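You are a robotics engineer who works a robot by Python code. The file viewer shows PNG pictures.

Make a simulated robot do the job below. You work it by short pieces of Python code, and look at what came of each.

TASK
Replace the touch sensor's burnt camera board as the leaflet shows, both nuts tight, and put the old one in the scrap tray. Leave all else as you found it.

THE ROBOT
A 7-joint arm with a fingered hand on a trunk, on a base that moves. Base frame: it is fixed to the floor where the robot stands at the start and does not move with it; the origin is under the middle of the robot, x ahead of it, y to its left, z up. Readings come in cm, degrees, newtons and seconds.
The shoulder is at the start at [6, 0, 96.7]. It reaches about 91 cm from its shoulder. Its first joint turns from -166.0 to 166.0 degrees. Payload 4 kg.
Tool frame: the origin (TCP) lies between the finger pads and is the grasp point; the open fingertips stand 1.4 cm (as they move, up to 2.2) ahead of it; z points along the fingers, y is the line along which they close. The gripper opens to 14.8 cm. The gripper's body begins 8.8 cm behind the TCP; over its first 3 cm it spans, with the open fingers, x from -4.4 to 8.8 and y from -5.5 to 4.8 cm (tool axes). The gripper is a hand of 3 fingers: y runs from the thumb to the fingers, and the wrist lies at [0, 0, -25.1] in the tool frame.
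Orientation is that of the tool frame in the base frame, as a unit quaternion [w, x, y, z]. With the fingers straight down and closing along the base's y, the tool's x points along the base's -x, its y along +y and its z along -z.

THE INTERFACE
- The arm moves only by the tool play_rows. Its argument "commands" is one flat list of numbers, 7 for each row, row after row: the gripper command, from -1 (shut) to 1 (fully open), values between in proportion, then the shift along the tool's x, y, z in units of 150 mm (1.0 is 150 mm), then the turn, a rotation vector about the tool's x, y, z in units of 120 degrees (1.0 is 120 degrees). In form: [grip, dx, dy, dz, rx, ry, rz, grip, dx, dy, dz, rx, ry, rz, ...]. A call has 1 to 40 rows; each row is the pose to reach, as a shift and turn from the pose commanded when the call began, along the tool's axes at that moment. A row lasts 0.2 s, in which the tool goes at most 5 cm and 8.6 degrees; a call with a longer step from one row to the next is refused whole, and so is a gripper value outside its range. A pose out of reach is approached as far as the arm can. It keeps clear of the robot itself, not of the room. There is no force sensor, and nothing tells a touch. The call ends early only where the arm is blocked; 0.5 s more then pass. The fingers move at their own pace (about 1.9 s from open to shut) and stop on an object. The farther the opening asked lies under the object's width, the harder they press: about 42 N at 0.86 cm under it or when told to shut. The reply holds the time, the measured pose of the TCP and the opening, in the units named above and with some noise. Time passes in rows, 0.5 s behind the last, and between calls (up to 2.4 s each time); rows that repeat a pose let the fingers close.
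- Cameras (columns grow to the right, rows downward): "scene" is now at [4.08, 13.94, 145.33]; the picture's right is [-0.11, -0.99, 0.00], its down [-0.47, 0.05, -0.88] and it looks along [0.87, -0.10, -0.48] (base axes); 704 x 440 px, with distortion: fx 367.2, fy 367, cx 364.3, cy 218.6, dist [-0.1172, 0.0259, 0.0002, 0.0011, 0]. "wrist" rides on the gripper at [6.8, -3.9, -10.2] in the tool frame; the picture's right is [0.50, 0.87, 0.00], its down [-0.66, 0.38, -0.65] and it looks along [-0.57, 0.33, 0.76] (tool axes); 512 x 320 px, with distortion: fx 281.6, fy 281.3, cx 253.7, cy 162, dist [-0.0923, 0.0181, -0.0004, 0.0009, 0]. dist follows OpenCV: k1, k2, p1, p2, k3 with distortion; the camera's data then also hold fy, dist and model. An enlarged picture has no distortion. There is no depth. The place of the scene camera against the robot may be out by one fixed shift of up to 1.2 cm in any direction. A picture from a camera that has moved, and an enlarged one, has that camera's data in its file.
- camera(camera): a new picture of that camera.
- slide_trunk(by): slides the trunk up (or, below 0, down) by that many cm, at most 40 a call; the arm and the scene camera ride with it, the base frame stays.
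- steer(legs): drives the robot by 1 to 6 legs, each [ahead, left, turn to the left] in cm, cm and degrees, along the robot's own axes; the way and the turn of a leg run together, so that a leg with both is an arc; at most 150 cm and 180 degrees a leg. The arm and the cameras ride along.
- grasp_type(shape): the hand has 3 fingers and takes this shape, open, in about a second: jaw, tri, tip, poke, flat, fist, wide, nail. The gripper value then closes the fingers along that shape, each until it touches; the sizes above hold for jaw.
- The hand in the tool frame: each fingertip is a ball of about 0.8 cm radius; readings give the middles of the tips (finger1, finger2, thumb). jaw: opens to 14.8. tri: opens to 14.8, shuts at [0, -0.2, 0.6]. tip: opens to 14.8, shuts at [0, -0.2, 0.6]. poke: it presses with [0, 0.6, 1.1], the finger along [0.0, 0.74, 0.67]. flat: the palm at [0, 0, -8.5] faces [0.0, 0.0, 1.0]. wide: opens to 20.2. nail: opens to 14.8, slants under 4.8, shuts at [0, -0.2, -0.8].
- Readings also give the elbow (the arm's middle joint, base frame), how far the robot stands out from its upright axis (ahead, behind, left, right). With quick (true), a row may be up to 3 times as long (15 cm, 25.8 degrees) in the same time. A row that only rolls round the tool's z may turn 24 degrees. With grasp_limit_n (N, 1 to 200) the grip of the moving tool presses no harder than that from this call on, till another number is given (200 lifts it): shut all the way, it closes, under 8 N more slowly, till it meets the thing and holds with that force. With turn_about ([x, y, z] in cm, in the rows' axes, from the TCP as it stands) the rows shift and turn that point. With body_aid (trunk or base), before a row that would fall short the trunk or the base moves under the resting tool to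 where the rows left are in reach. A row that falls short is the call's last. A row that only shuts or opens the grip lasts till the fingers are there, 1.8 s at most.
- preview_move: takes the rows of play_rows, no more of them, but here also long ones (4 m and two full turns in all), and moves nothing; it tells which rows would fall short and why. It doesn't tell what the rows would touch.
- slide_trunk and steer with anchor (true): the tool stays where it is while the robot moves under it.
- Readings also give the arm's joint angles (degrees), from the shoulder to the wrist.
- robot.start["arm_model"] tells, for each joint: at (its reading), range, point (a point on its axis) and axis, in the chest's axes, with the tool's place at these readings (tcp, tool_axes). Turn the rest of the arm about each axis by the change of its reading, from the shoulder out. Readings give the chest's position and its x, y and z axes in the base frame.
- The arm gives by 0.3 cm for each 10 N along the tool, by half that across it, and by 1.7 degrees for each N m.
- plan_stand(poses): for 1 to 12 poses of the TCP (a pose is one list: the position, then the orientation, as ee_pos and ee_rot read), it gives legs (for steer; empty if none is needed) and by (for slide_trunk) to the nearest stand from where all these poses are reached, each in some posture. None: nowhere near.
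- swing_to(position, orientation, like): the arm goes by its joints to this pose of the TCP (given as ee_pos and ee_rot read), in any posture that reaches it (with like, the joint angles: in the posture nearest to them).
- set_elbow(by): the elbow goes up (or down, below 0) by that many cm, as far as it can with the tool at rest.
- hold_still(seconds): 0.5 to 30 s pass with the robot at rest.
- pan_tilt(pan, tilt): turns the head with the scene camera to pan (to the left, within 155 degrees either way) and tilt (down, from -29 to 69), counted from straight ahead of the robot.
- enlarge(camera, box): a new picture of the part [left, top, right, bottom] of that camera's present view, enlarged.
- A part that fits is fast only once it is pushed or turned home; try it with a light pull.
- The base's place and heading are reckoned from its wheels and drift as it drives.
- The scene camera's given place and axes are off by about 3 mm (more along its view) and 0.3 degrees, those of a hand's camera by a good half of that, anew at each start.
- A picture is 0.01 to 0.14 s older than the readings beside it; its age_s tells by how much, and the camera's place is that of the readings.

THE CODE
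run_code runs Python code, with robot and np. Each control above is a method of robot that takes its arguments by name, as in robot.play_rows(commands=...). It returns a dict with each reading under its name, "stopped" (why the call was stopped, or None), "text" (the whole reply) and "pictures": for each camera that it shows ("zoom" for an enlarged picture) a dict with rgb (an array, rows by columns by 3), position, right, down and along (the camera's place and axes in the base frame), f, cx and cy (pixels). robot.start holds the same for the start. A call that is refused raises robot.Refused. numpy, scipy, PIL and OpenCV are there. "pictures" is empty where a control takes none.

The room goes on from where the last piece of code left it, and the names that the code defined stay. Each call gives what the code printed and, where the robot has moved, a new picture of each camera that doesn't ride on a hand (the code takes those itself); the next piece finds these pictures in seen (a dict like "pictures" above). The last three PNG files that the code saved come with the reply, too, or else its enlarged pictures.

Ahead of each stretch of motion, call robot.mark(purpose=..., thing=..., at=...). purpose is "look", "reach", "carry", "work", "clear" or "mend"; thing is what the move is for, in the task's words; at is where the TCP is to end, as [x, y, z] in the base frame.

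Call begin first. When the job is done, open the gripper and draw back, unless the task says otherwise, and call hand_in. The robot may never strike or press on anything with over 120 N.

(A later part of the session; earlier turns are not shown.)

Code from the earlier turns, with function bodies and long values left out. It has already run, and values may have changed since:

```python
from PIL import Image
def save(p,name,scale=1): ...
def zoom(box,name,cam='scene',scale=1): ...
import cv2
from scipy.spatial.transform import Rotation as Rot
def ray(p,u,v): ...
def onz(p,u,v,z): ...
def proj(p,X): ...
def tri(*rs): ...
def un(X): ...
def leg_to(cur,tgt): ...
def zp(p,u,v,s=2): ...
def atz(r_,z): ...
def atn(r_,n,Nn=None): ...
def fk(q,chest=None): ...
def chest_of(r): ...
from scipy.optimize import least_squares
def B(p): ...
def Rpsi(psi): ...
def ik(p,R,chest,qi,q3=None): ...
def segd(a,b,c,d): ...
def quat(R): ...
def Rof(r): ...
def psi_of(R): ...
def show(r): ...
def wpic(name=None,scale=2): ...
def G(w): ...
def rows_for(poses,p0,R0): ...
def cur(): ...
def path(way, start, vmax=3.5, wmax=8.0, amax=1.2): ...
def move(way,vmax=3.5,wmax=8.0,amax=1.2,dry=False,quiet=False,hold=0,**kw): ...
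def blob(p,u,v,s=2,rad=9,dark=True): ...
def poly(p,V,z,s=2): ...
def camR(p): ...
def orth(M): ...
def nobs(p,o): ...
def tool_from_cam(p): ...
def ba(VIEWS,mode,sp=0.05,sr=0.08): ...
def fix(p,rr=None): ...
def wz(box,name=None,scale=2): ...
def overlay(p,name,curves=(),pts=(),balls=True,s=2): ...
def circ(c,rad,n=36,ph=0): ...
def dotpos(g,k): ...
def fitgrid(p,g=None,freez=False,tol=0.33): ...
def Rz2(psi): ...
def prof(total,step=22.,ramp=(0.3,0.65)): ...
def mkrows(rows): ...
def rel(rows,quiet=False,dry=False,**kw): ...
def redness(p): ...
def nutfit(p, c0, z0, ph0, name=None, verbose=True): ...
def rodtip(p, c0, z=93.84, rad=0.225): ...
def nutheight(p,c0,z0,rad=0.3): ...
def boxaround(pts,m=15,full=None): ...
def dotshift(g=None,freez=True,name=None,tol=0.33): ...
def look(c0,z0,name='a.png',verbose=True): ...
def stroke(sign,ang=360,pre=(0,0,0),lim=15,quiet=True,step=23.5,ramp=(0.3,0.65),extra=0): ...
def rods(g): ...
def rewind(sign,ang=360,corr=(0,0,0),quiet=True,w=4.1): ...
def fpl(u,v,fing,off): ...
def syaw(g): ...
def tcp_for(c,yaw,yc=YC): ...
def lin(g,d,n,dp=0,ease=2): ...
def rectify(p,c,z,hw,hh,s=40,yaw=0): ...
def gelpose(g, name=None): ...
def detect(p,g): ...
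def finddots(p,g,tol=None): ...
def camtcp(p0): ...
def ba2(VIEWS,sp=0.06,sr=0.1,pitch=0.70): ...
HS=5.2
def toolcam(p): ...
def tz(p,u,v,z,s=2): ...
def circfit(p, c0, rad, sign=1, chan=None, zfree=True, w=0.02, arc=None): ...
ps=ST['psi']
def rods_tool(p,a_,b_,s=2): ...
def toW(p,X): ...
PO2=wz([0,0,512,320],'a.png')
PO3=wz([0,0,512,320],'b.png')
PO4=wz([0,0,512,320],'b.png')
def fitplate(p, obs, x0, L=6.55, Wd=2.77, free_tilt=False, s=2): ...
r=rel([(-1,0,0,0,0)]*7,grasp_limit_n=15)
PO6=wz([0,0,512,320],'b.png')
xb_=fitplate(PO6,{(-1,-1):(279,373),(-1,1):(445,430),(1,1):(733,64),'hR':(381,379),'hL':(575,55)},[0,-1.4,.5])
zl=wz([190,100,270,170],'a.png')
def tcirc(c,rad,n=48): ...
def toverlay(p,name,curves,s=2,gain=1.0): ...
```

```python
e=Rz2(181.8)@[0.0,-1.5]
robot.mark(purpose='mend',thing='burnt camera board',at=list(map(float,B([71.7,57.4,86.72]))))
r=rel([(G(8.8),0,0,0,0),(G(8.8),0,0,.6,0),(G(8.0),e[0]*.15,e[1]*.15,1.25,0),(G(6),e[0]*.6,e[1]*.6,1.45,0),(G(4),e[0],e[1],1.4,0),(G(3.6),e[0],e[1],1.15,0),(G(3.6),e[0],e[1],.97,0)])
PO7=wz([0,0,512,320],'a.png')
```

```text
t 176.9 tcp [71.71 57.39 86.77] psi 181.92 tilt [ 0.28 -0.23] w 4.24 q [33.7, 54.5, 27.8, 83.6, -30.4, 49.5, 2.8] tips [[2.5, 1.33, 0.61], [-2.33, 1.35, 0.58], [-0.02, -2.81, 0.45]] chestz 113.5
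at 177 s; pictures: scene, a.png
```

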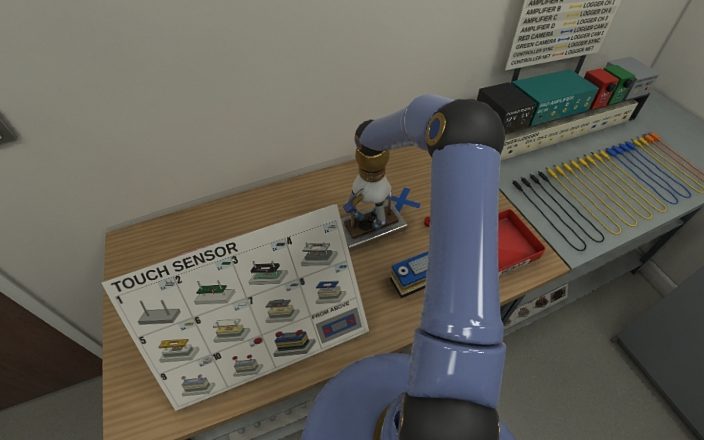

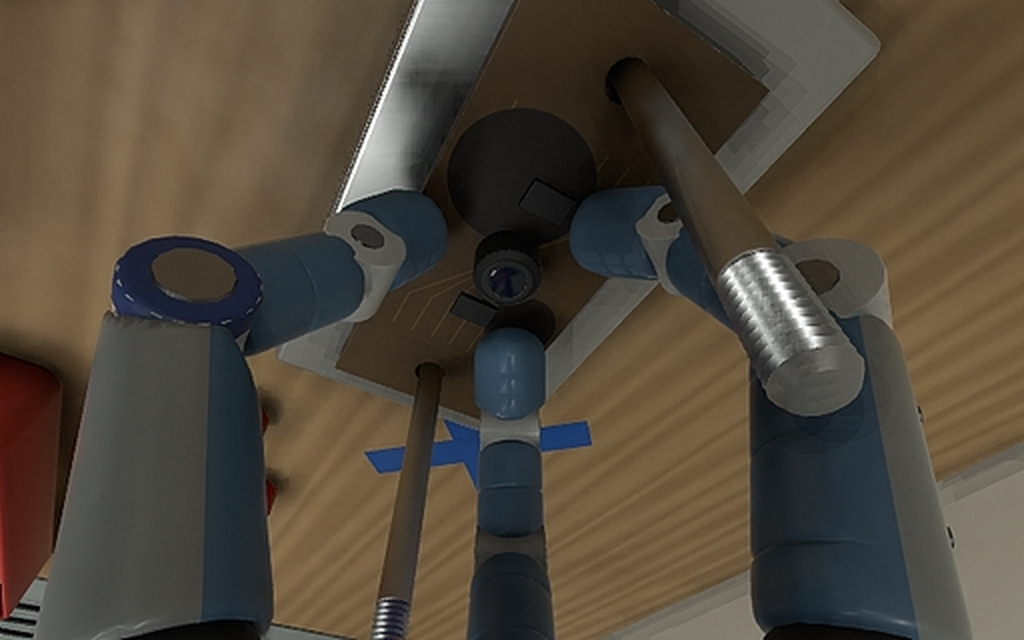

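```python
xb_=fitplate(PO7,{(-1,-1):(334,366),(1,1):(770,90),'hR':(430,371),'hL':(628,81)},[0,0,1.5])
r=rel([(-1,0,0,0,0)]*4,grasp_limit_n=12)
PO8=wz([150,50,360,235],'a.png')
```

```text
plate [ 0.03 -0.07  1.49 -0.   -0.    0.  ] res [ 0.32  0.37 -0.59  0.28 -0.37  0.12  0.62 -0.6 ]
t 179.5 tcp [71.71 57.4  86.72] psi 181.92 tilt [ 0.28 -0.23] w 1.42 q [33.7, 54.6, 27.7, 83.5, -30.4, 49.6, 2.8] tips [[1.18, 0.71, 0.58], [-1.23, 0.69, 0.54], [0.07, -1.37, 0.61]] chestz 113.5
at 179 s; pictures: scene, a.png
```

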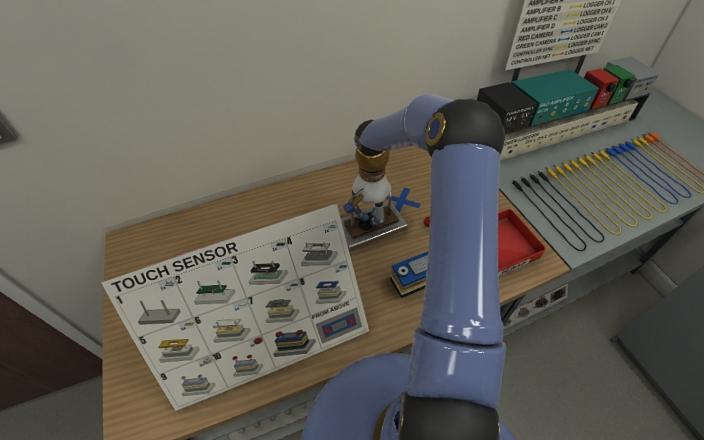

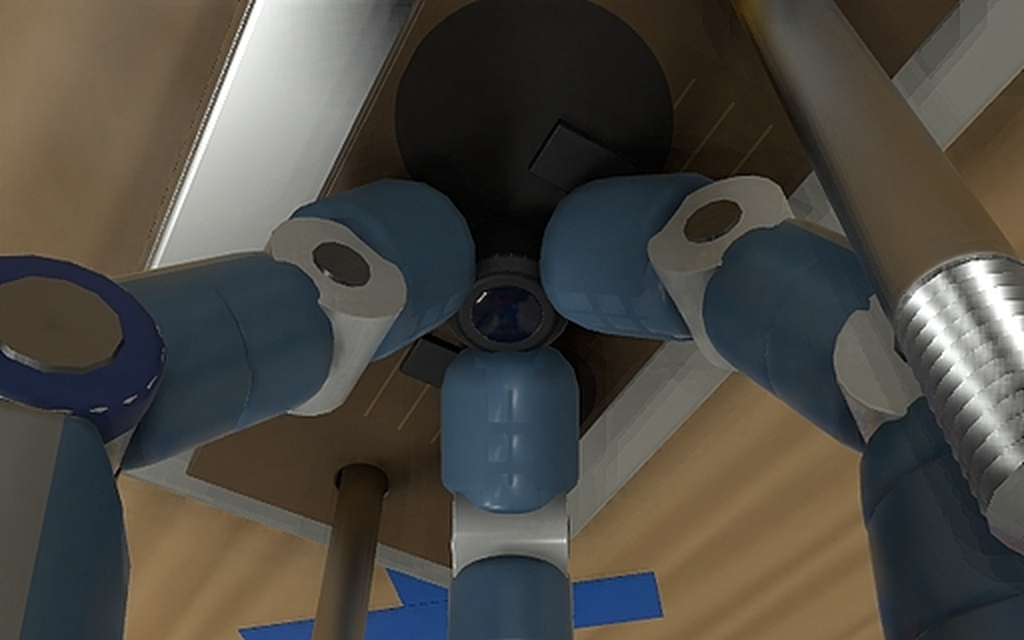

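```python
robot.mark(purpose='carry',thing='burnt camera board',at=list(map(float,B([97,38,85.2]))))
r=rel([(-1,0,0,.25,0),(-1,0,0,.8,0),(-1,0,-.005,1.5,0),(-1,0,-.01,2.0,0)])
PO9=wz([0,0,512,320],'a.png'); Zh=zoom([325,165,425,250],'c.png',scale=2)
```

```text
t 180.7 tcp [71.73 57.45 88.69] psi 181.92 tilt [ 0.32 -0.07] w 1.37 q [34.1, 52.5, 28.5, 83.7, -29.4, 51.4, 2.2] tips [[1.24, 0.76, 0.49], [-1.23, 0.69, 0.54], [0.07, -1.37, 0.61]] chestz 113.5
at 181 s; pictures: scene, a.png, c.png
```

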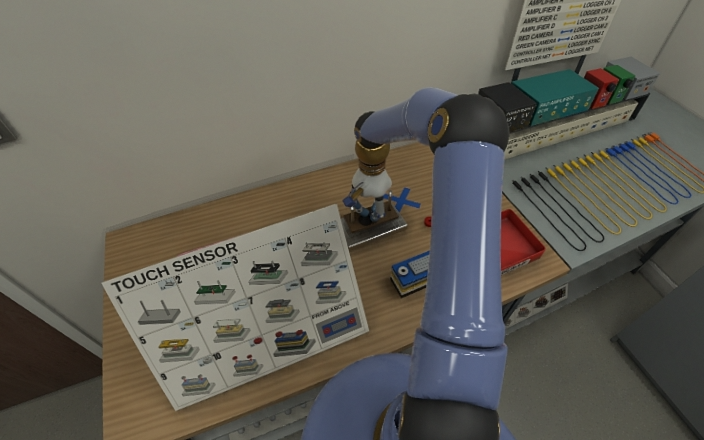

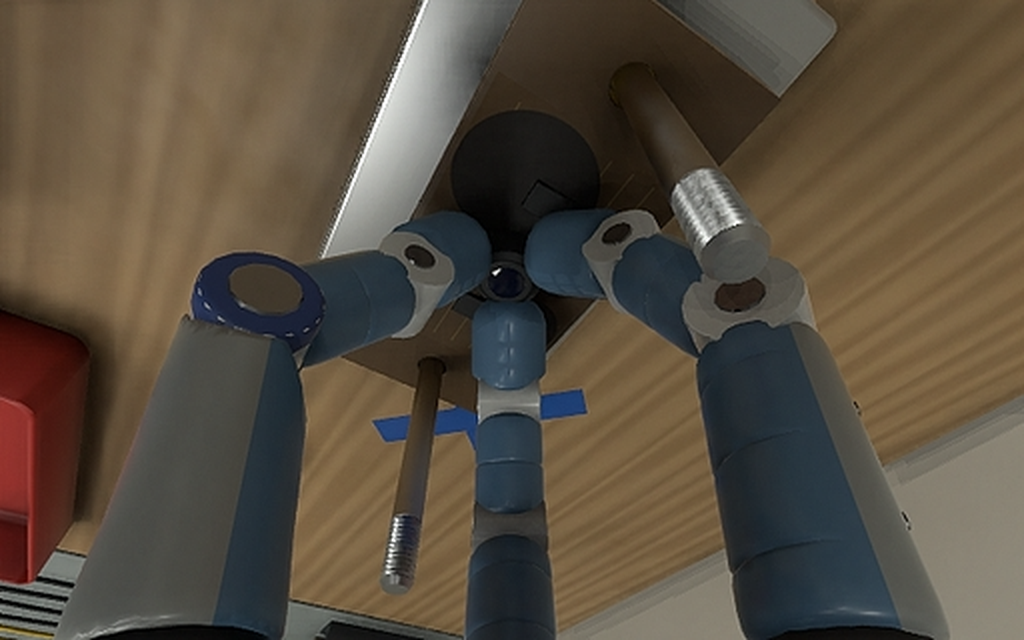

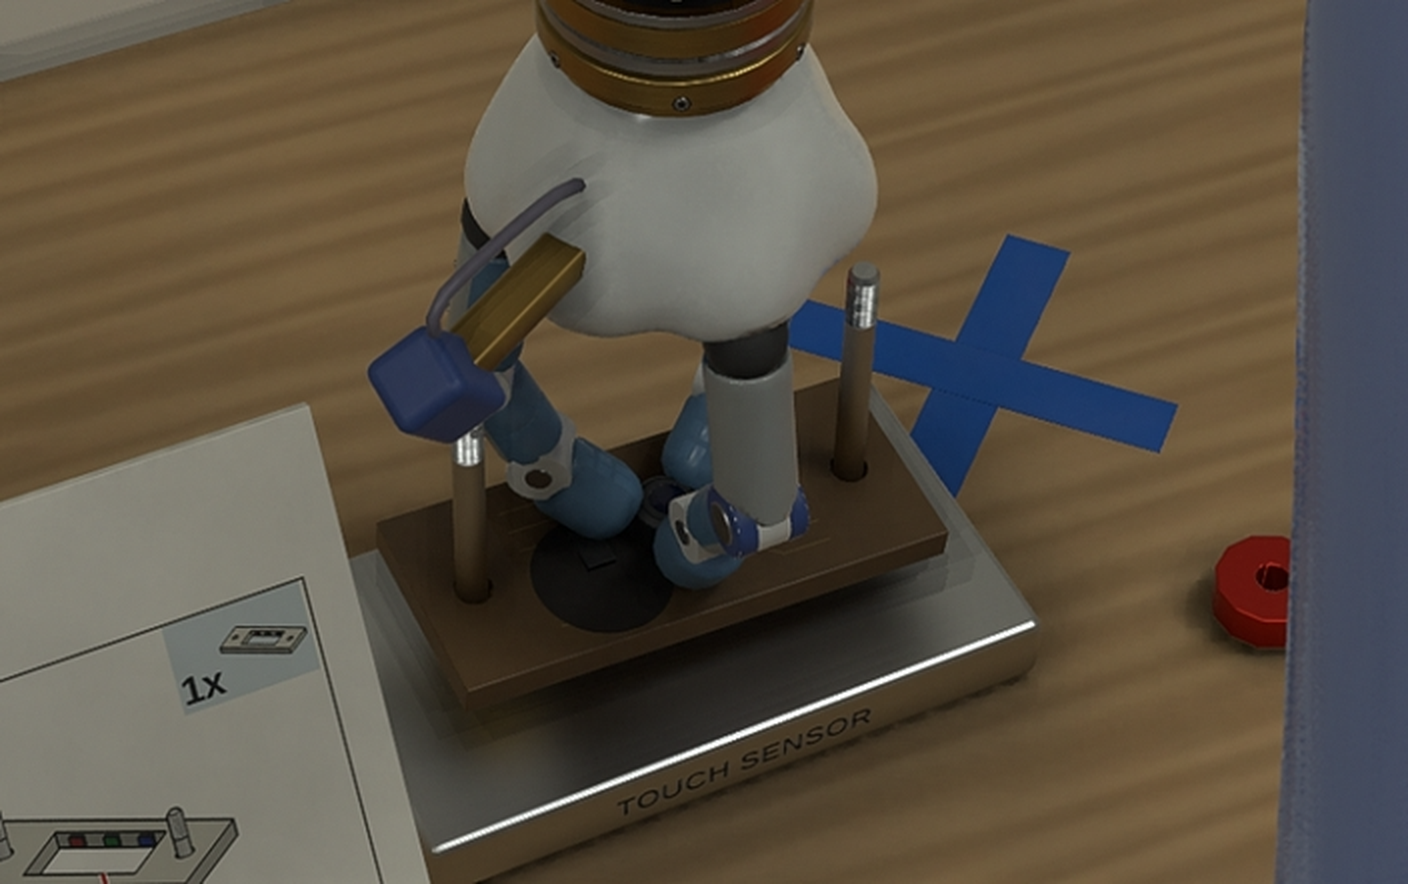

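```python
r=rel(lin(-1,(0,0.0,9.0),8,0,3))
PO10=wz([0,0,512,320],'a.png')
if r['grip_width']>1.2:
    r=move([(74,57,98.2,ps),(84,53,98,ps),(93,44,96,ps),(96.8,39,92,ps),(97.3,38.4,89.5,ps)],vmax=3.2,amax=1.1)
    PO11=wz([0,0,512,320],'b.png')
```

```text
t 182.7 tcp [71.71 57.45 97.62] psi 181.92 tilt [ 0.32 -0.07] w 0.0 q [35.5, 44.2, 31.1, 81.5, -24.7, 61.2, -1.0] tips [[0.48, 0.25, 0.67], [-0.59, 0.32, 0.61], [0.03, -0.61, 0.6]] chestz 113.5
at 183 s; pictures: scene, a.png
```

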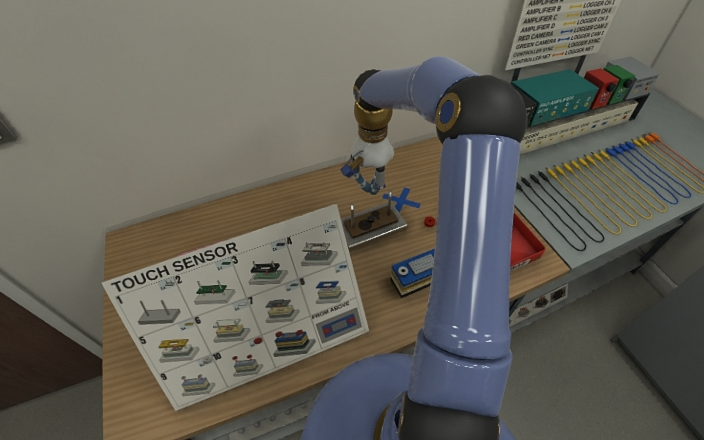

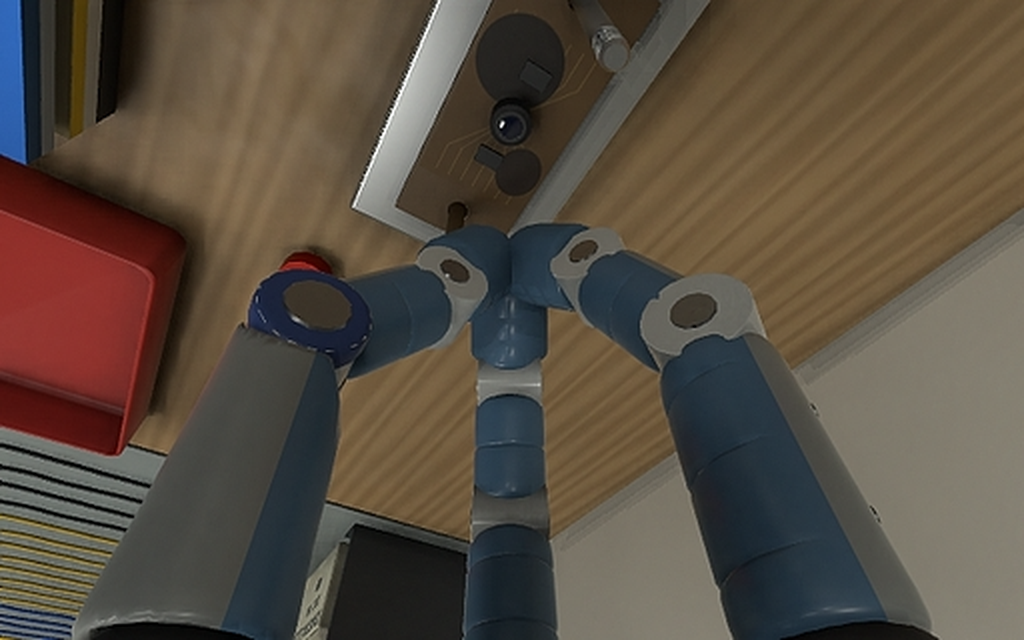

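```python
ta=tz(PO10,613,52,97.62-94.0); print(ta, toW(PO10,ta))
yaw=1.8; ax=np.array([np.cos(np.radians(yaw)),np.sin(np.radians(yaw))])
C=un(np.array(r['ee_pos']))[:2]; T=C-3.22*ax
robot.mark(purpose='mend',thing='burnt camera board',at=list(map(float,B([*T,85.65]))))
r=move([(*T,96.3,ps+30,G(8.2))],vmax=1.5,wmax=6,amax=.8)
PO12=wz([0,0,512,320],'a.png'); PO12z=wz([100,0,360,200],'b.png')
```

```text
[ 5.27 -0.12  3.62] [66.47 57.16 93.97]
t 184.4 tcp [68.45 57.23 96.38] psi 211.57 tilt [0.16 0.01] w 5.75 q [37.3, 46.1, 38.4, 84.8, -31.2, 60.1, -22.9] tips [[3.2, 1.77, 0.56], [-3.13, 1.85, 0.56], [0.03, -3.76, 0.59]] chestz 113.52
at 185 s; pictures: scene, a.png, b.png
```

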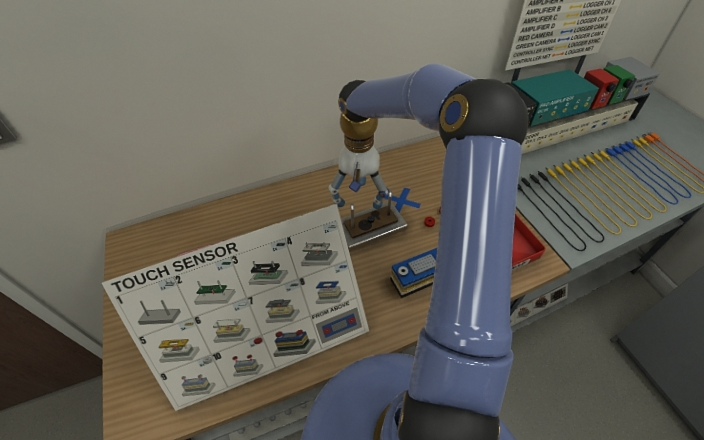

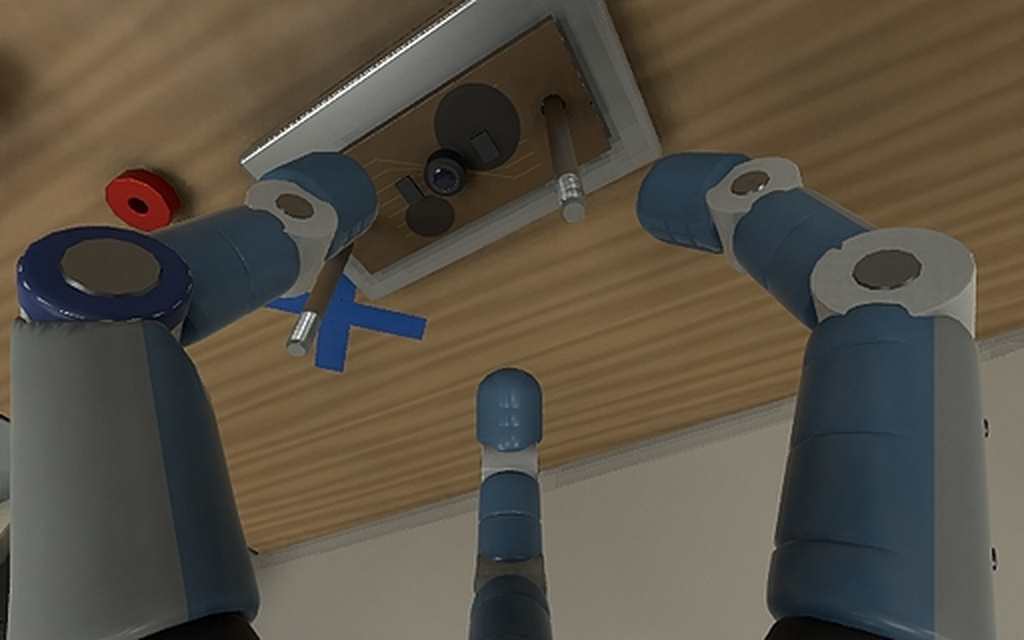

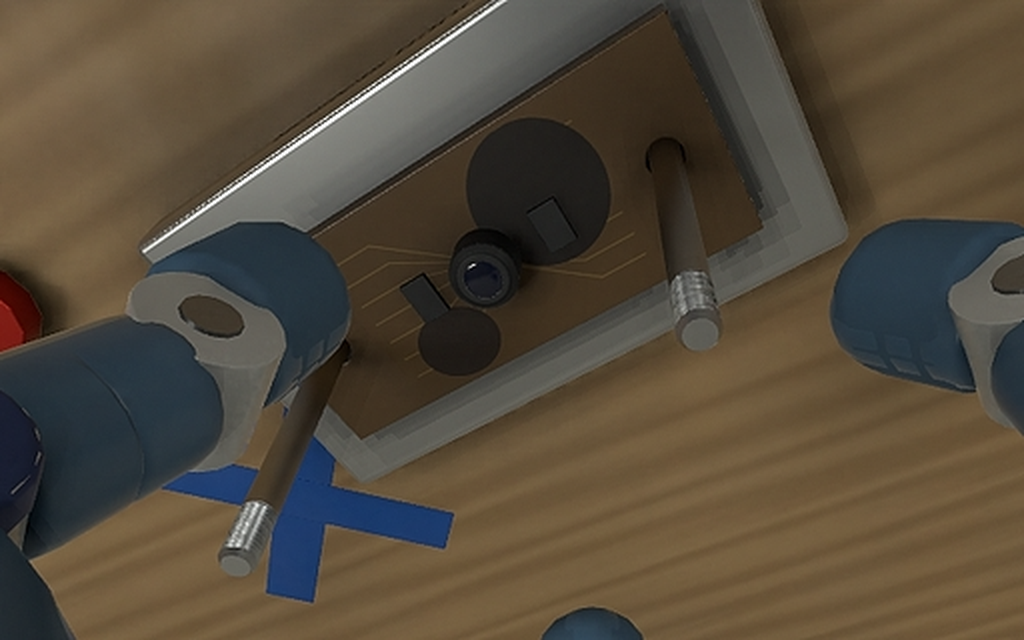

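```python
ta,tb=rods_tool(PO12z,(701,333),(235,565)); print(ta,tb,toW(PO12z,ta),toW(PO12z,tb))
ang=np.degrees(np.arctan2(*(ta-tb)[1::-1])); mid=(ta+tb)/2; want=-3.22*np.array([np.cos(np.pi/6),.5]); print(ang,mid,want)
# turning the tool by dpsi (ccw from above) adds dpsi to angles measured in the tool frame
dp=30-ang; c_,s_=np.cos(np.radians(dp)),np.sin(np.radians(dp)); psn=psi_of(PO12z['R'])
e=Rz2(psn)@mid[:2]-Rz2(psn+dp)@want; dz=-(mid[2]+9.62-1.27); print(e,dp,dz)
r=rel([(G(8.2),0,0,-.3,0)]+[(g,a_,b_,c-.3,d_) for g,a_,b_,c,d_ in lin(G(8.2),(e[0],e[1],dz+.3),9,dp,3)])
PO13=wz([0,0,512,320],'a.png')
```

```text
[1.73 1.04 2.3 ] [-7.29 -4.14  2.3 ] [66.44 57.21 94.08] [76.84 57.51 94.1 ]
29.845637038181962 [-2.78 -1.55  2.3 ] [-2.79 -1.61]
[-0.04  0.04] 0.15436296181803755 -10.64526168719771
t 187.0 tcp [68.37 57.29 85.66] psi 212.15 tilt [ 0.09 -0.24] w 8.14 q [33.5, 55.8, 32.2, 86.1, -35.9, 48.8, -20.3] tips [[4.22, 2.44, 0.57], [-4.21, 2.44, 0.6], [0.05, -4.88, 0.63]] chestz 113.52
at 187 s; pictures: scene, a.png
```

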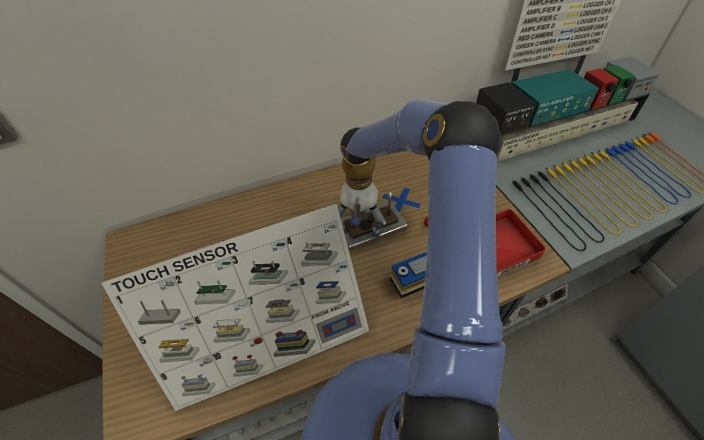

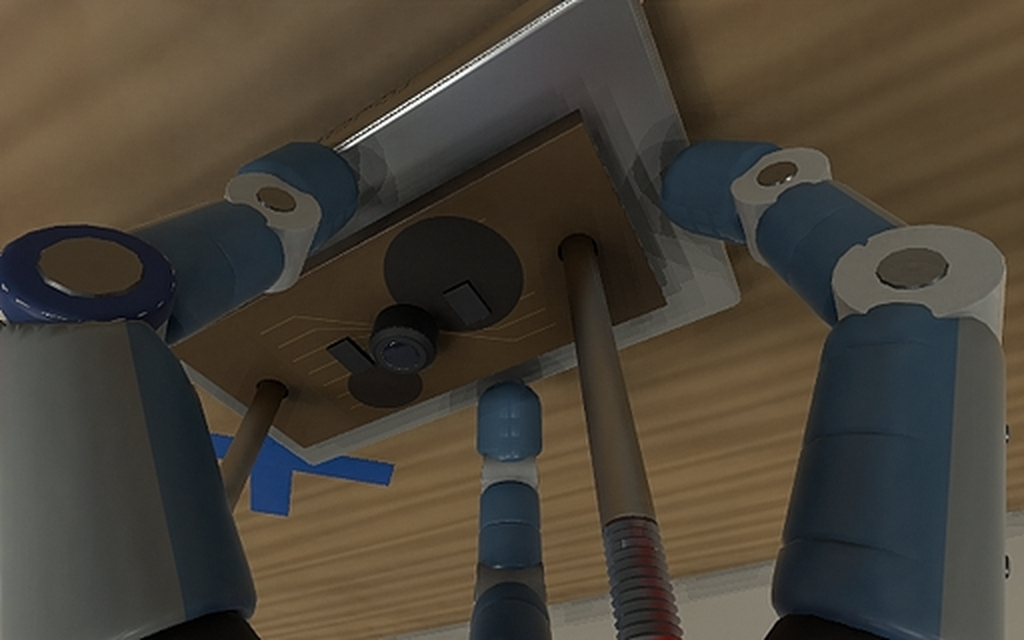

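```python
def fitplate(p,obs,x0,L=6.55,Wd=2.77,free_tilt=False,s=2,yaw0=0):
    q=toolcam(p); loc=np.array([[HS,0,0] if k=='hL' else [-HS,0,0] if k=='hR' else [k[0]*L,k[1]*Wd,0] for k in obs],float); ob=(np.array(list(obs.values()))+.5)/s-.5
    def f(x):
        R=Rot.from_euler('xyz',[x[4],x[5],x[3]],degrees=True).as_matrix()
        return np.r_[(proj(q,loc@R.T+x[:3])-ob).ravel(),x[4:]*(0.05 if free_tilt else 50)]
    s_=least_squares(f,np.r_[x0,yaw0,0,0]); print('plate',s_.x,'res',s_.fun[:-2]); return s_.x
xb_=fitplate(PO13,{(1,-1):(583,123),(1,1):(667,304),(-1,1):(303,448),'hL':(577,250),'hR':(272,390)},[-2.8,-1.6,.4],yaw0=30)
if xb_[2]<0.47:
    r=rel([(-1,0,0,0,0)]*5,grasp_limit_n=10)
    PO14=wz([0,0,512,320],'a.png'); z1_=wz([250,95,330,155],'b.png'); z2_=wz([105,175,170,220],'c.png')
```

```text
plate [-2.82 -1.68  0.44 30.59  0.   -0.  ] res [-0.27 -0.18 -0.25  0.56  0.31  0.15  0.45 -0.18 -0.15 -0.29]
t 189.4 tcp [68.37 57.27 85.64] psi 212.04 tilt [ 0.17 -0.15] w 6.08 q [33.5, 55.8, 32.1, 86.2, -36.0, 48.6, -20.2] tips [[3.36, 1.89, 0.57], [-3.45, 2.02, 0.65], [0.06, -3.8, 0.57]] chestz 113.52
at 189 s; pictures: scene, a.png, b.png, c.png
```

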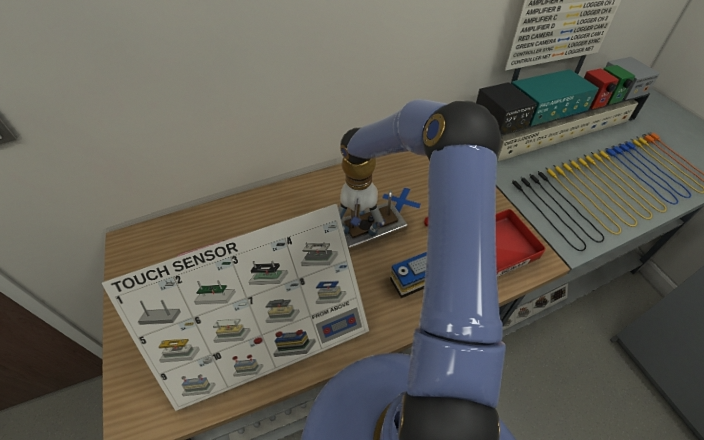

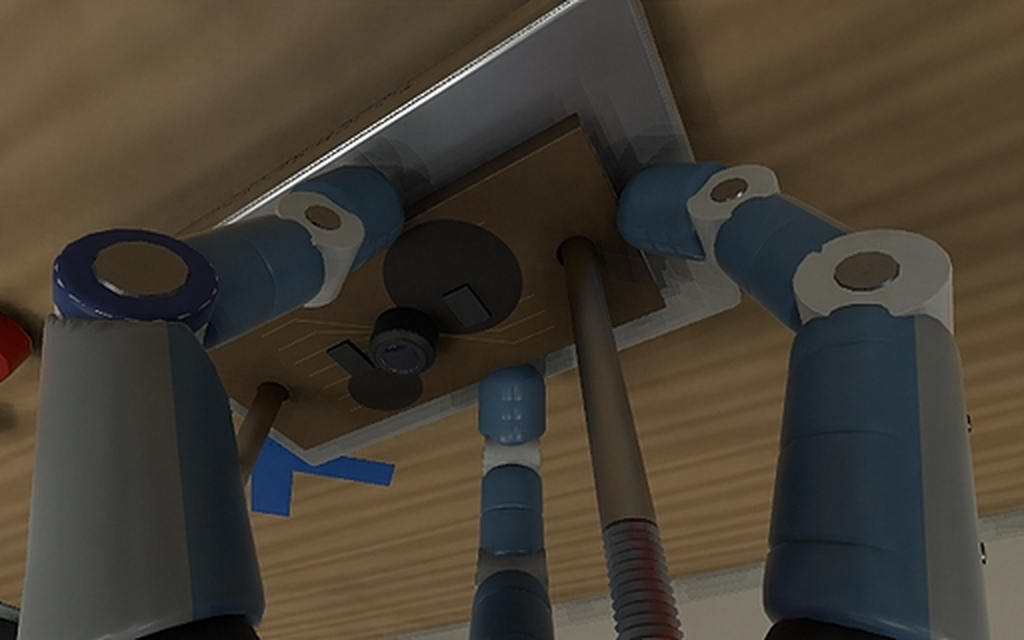

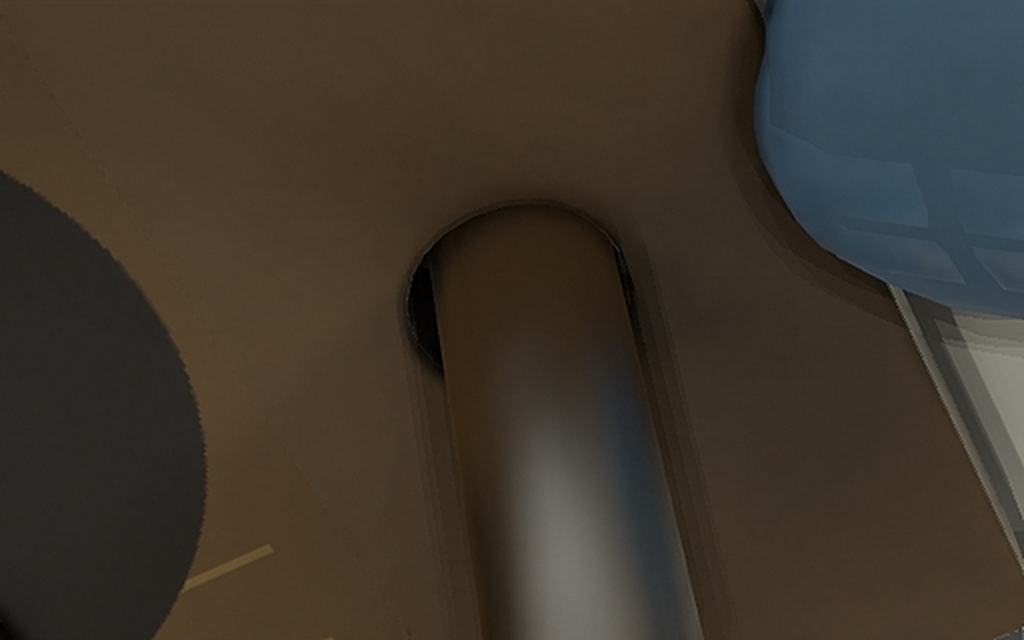

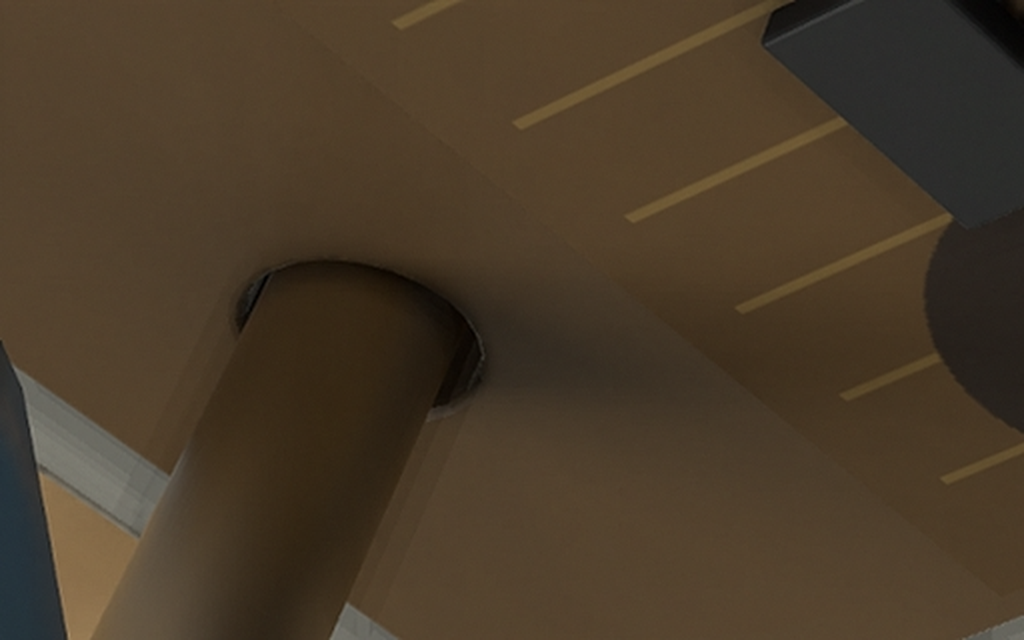

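```python
robot.mark(purpose='carry',thing='burnt camera board',at=list(map(float,B([94.3,38.4,84.1]))))
r=rel([(-1,-.03,-.03,.15,0),(-1,-.06,-.06,.55,0),(-1,-.06,-.06,1.3,0),(-1,-.06,-.06,2.1,0),(-1,-.06,-.06,2.7,0),(-1,-.06,-.06,3.0,0)])
PO15=wz([0,0,512,320],'a.png'); z1_=wz([250,95,330,155],'b.png'); z2_=wz([105,175,170,220],'c.png')
```

```text
t 190.9 tcp [68.4  57.22 88.7 ] psi 212.04 tilt [ 0.08 -0.08] w 6.05 q [34.4, 52.6, 33.5, 86.4, -34.1, 51.5, -21.3] tips [[3.29, 1.84, 0.46], [-3.45, 2.02, 0.65], [0.06, -3.8, 0.57]] chestz 113.52
at 191 s; pictures: scene, a.png, b.png, c.png
```

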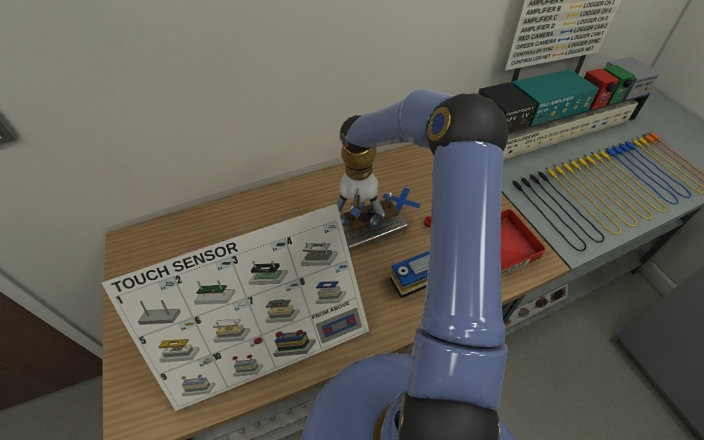

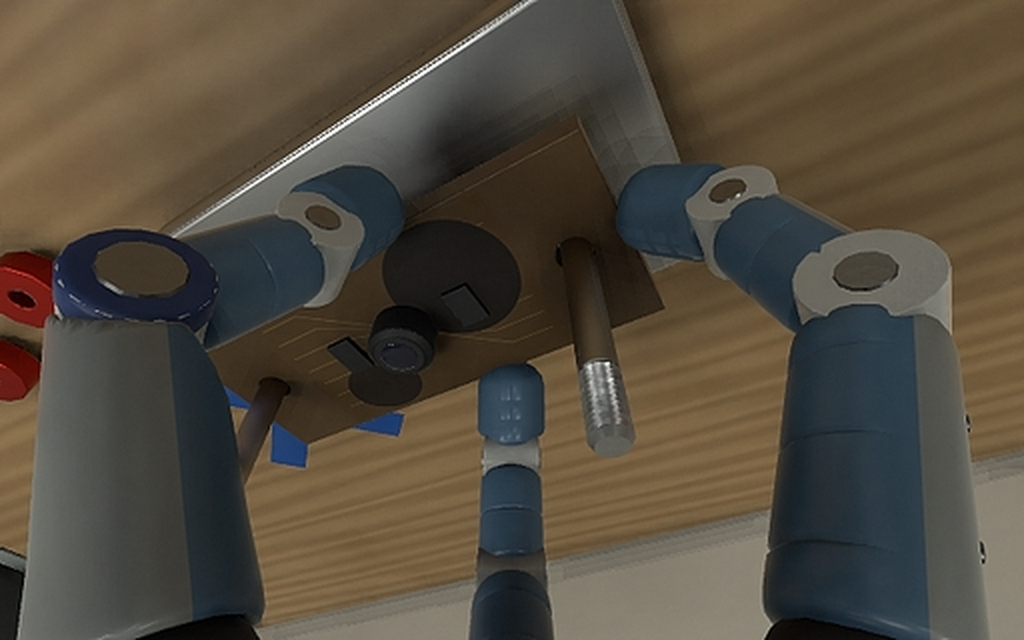

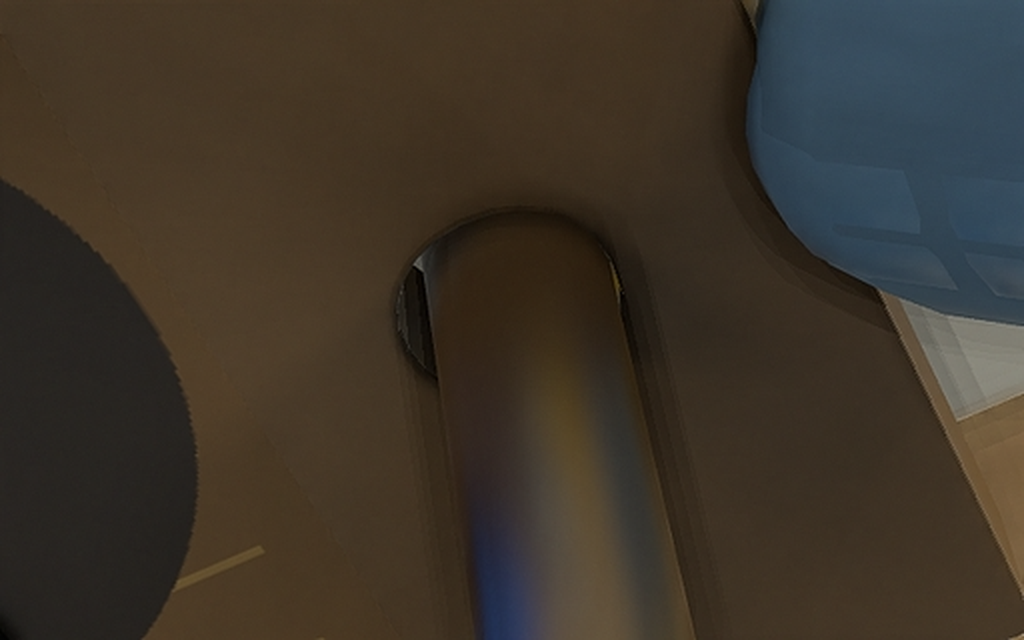

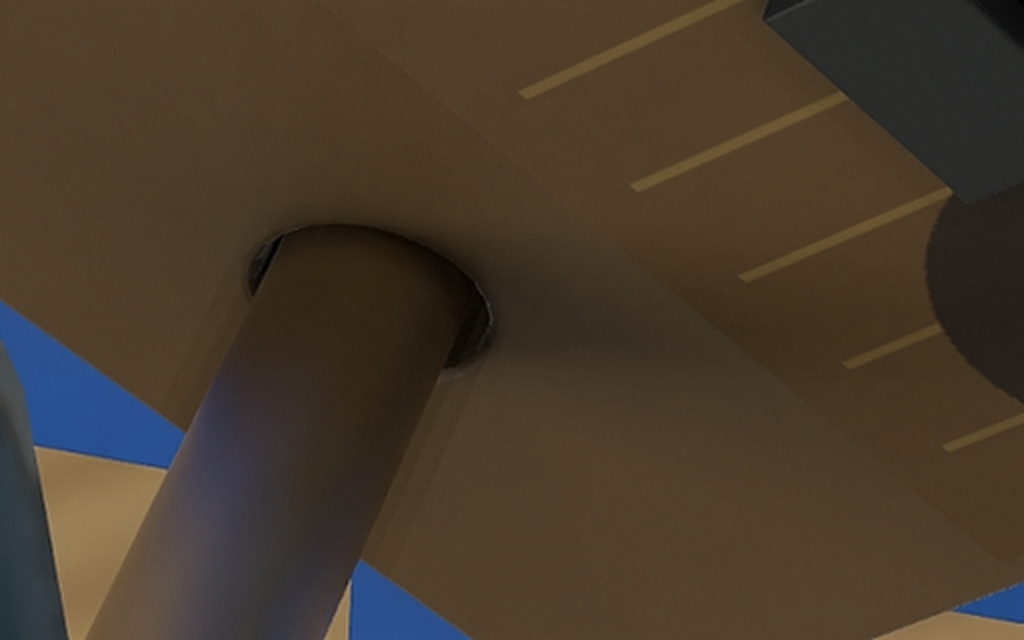

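```python
r=rel([(-1,-.05,-.03,.3,0)]+[(g,a_-.08,b_-.05,c+.3,d_) for g,a_,b_,c,d_ in lin(-1,(0,0,7.8),10,0,2)])
PO16=wz([0,0,512,320],'a.png'); Zh=zoom([320,145,435,245],'c.png',scale=2)
```

```text
t 193.6 tcp [68.3  57.32 96.72] psi 212.04 tilt [ 0.17 -0.15] w 3.74 q [36.9, 45.5, 38.1, 84.6, -30.4, 60.5, -23.7] tips [[1.59, 0.88, 0.28], [-1.58, 0.96, 0.25], [-0.01, -2.0, 0.31]] chestz 113.48
at 195 s; pictures: scene, a.png, c.png
```

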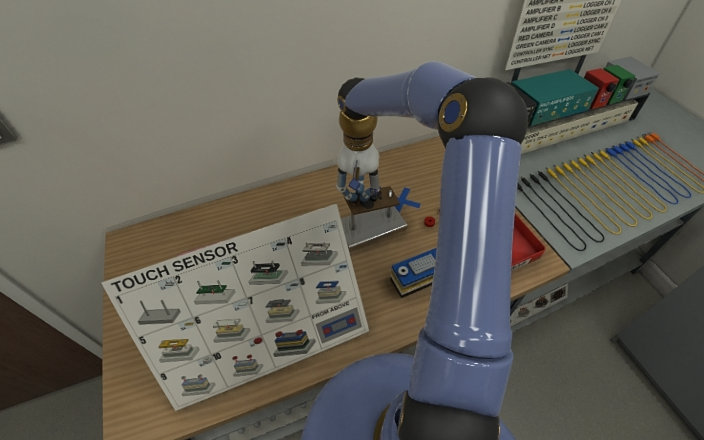

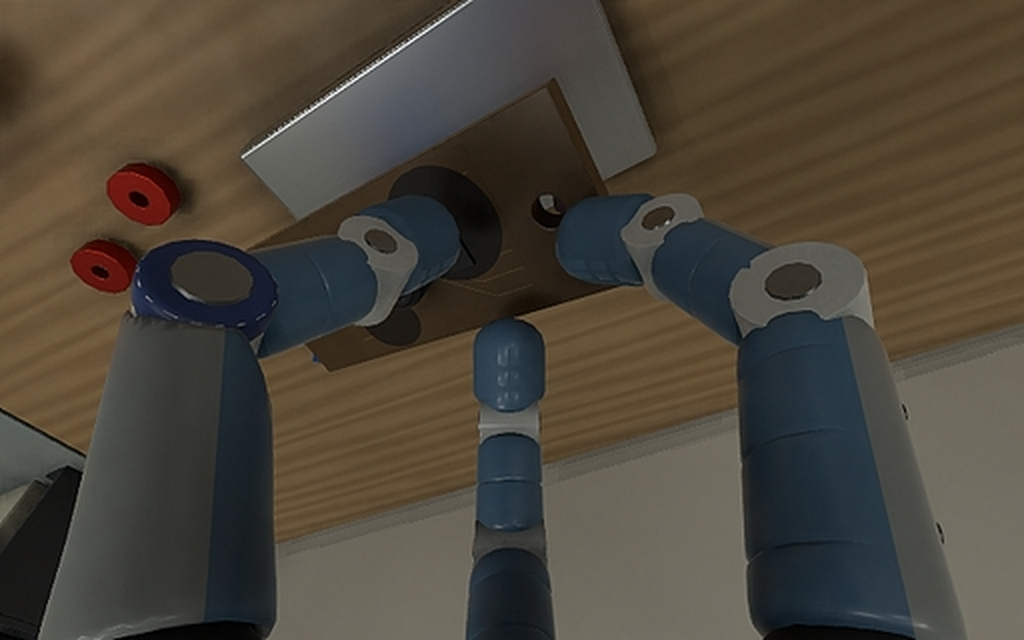

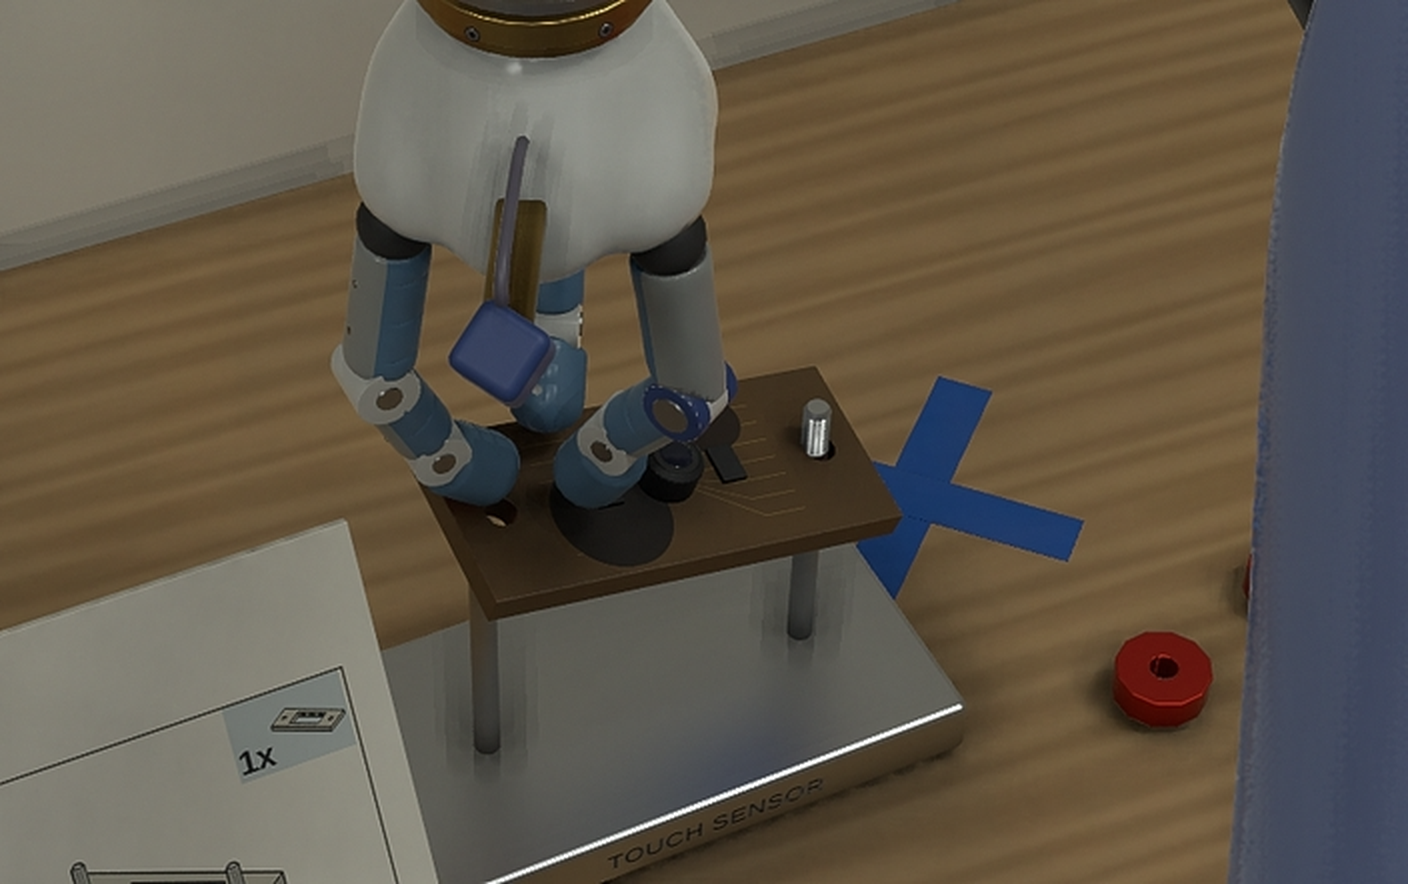

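```python
PO17=wz([0,0,512,320],'a.png'); PO17z=wz([140,20,340,200],'b.png'); Zh2=zoom([335,175,415,240],'c.png',scale=2)
print(robot.preview_move(commands=[-1,0,0,0,0,0,0])['text'],r['ee_pos'])
```

```text
every row is in reach
fingertips at the last pose, as now bent (base frame): [[81.4, -33.9, 96.2], [83.1, -35.0, 96.2], [81.6, -35.7, 96.2]] [82.08, -34.83, 96.72]
at 195 s; pictures: scene, a.png, b.png, c.png
```

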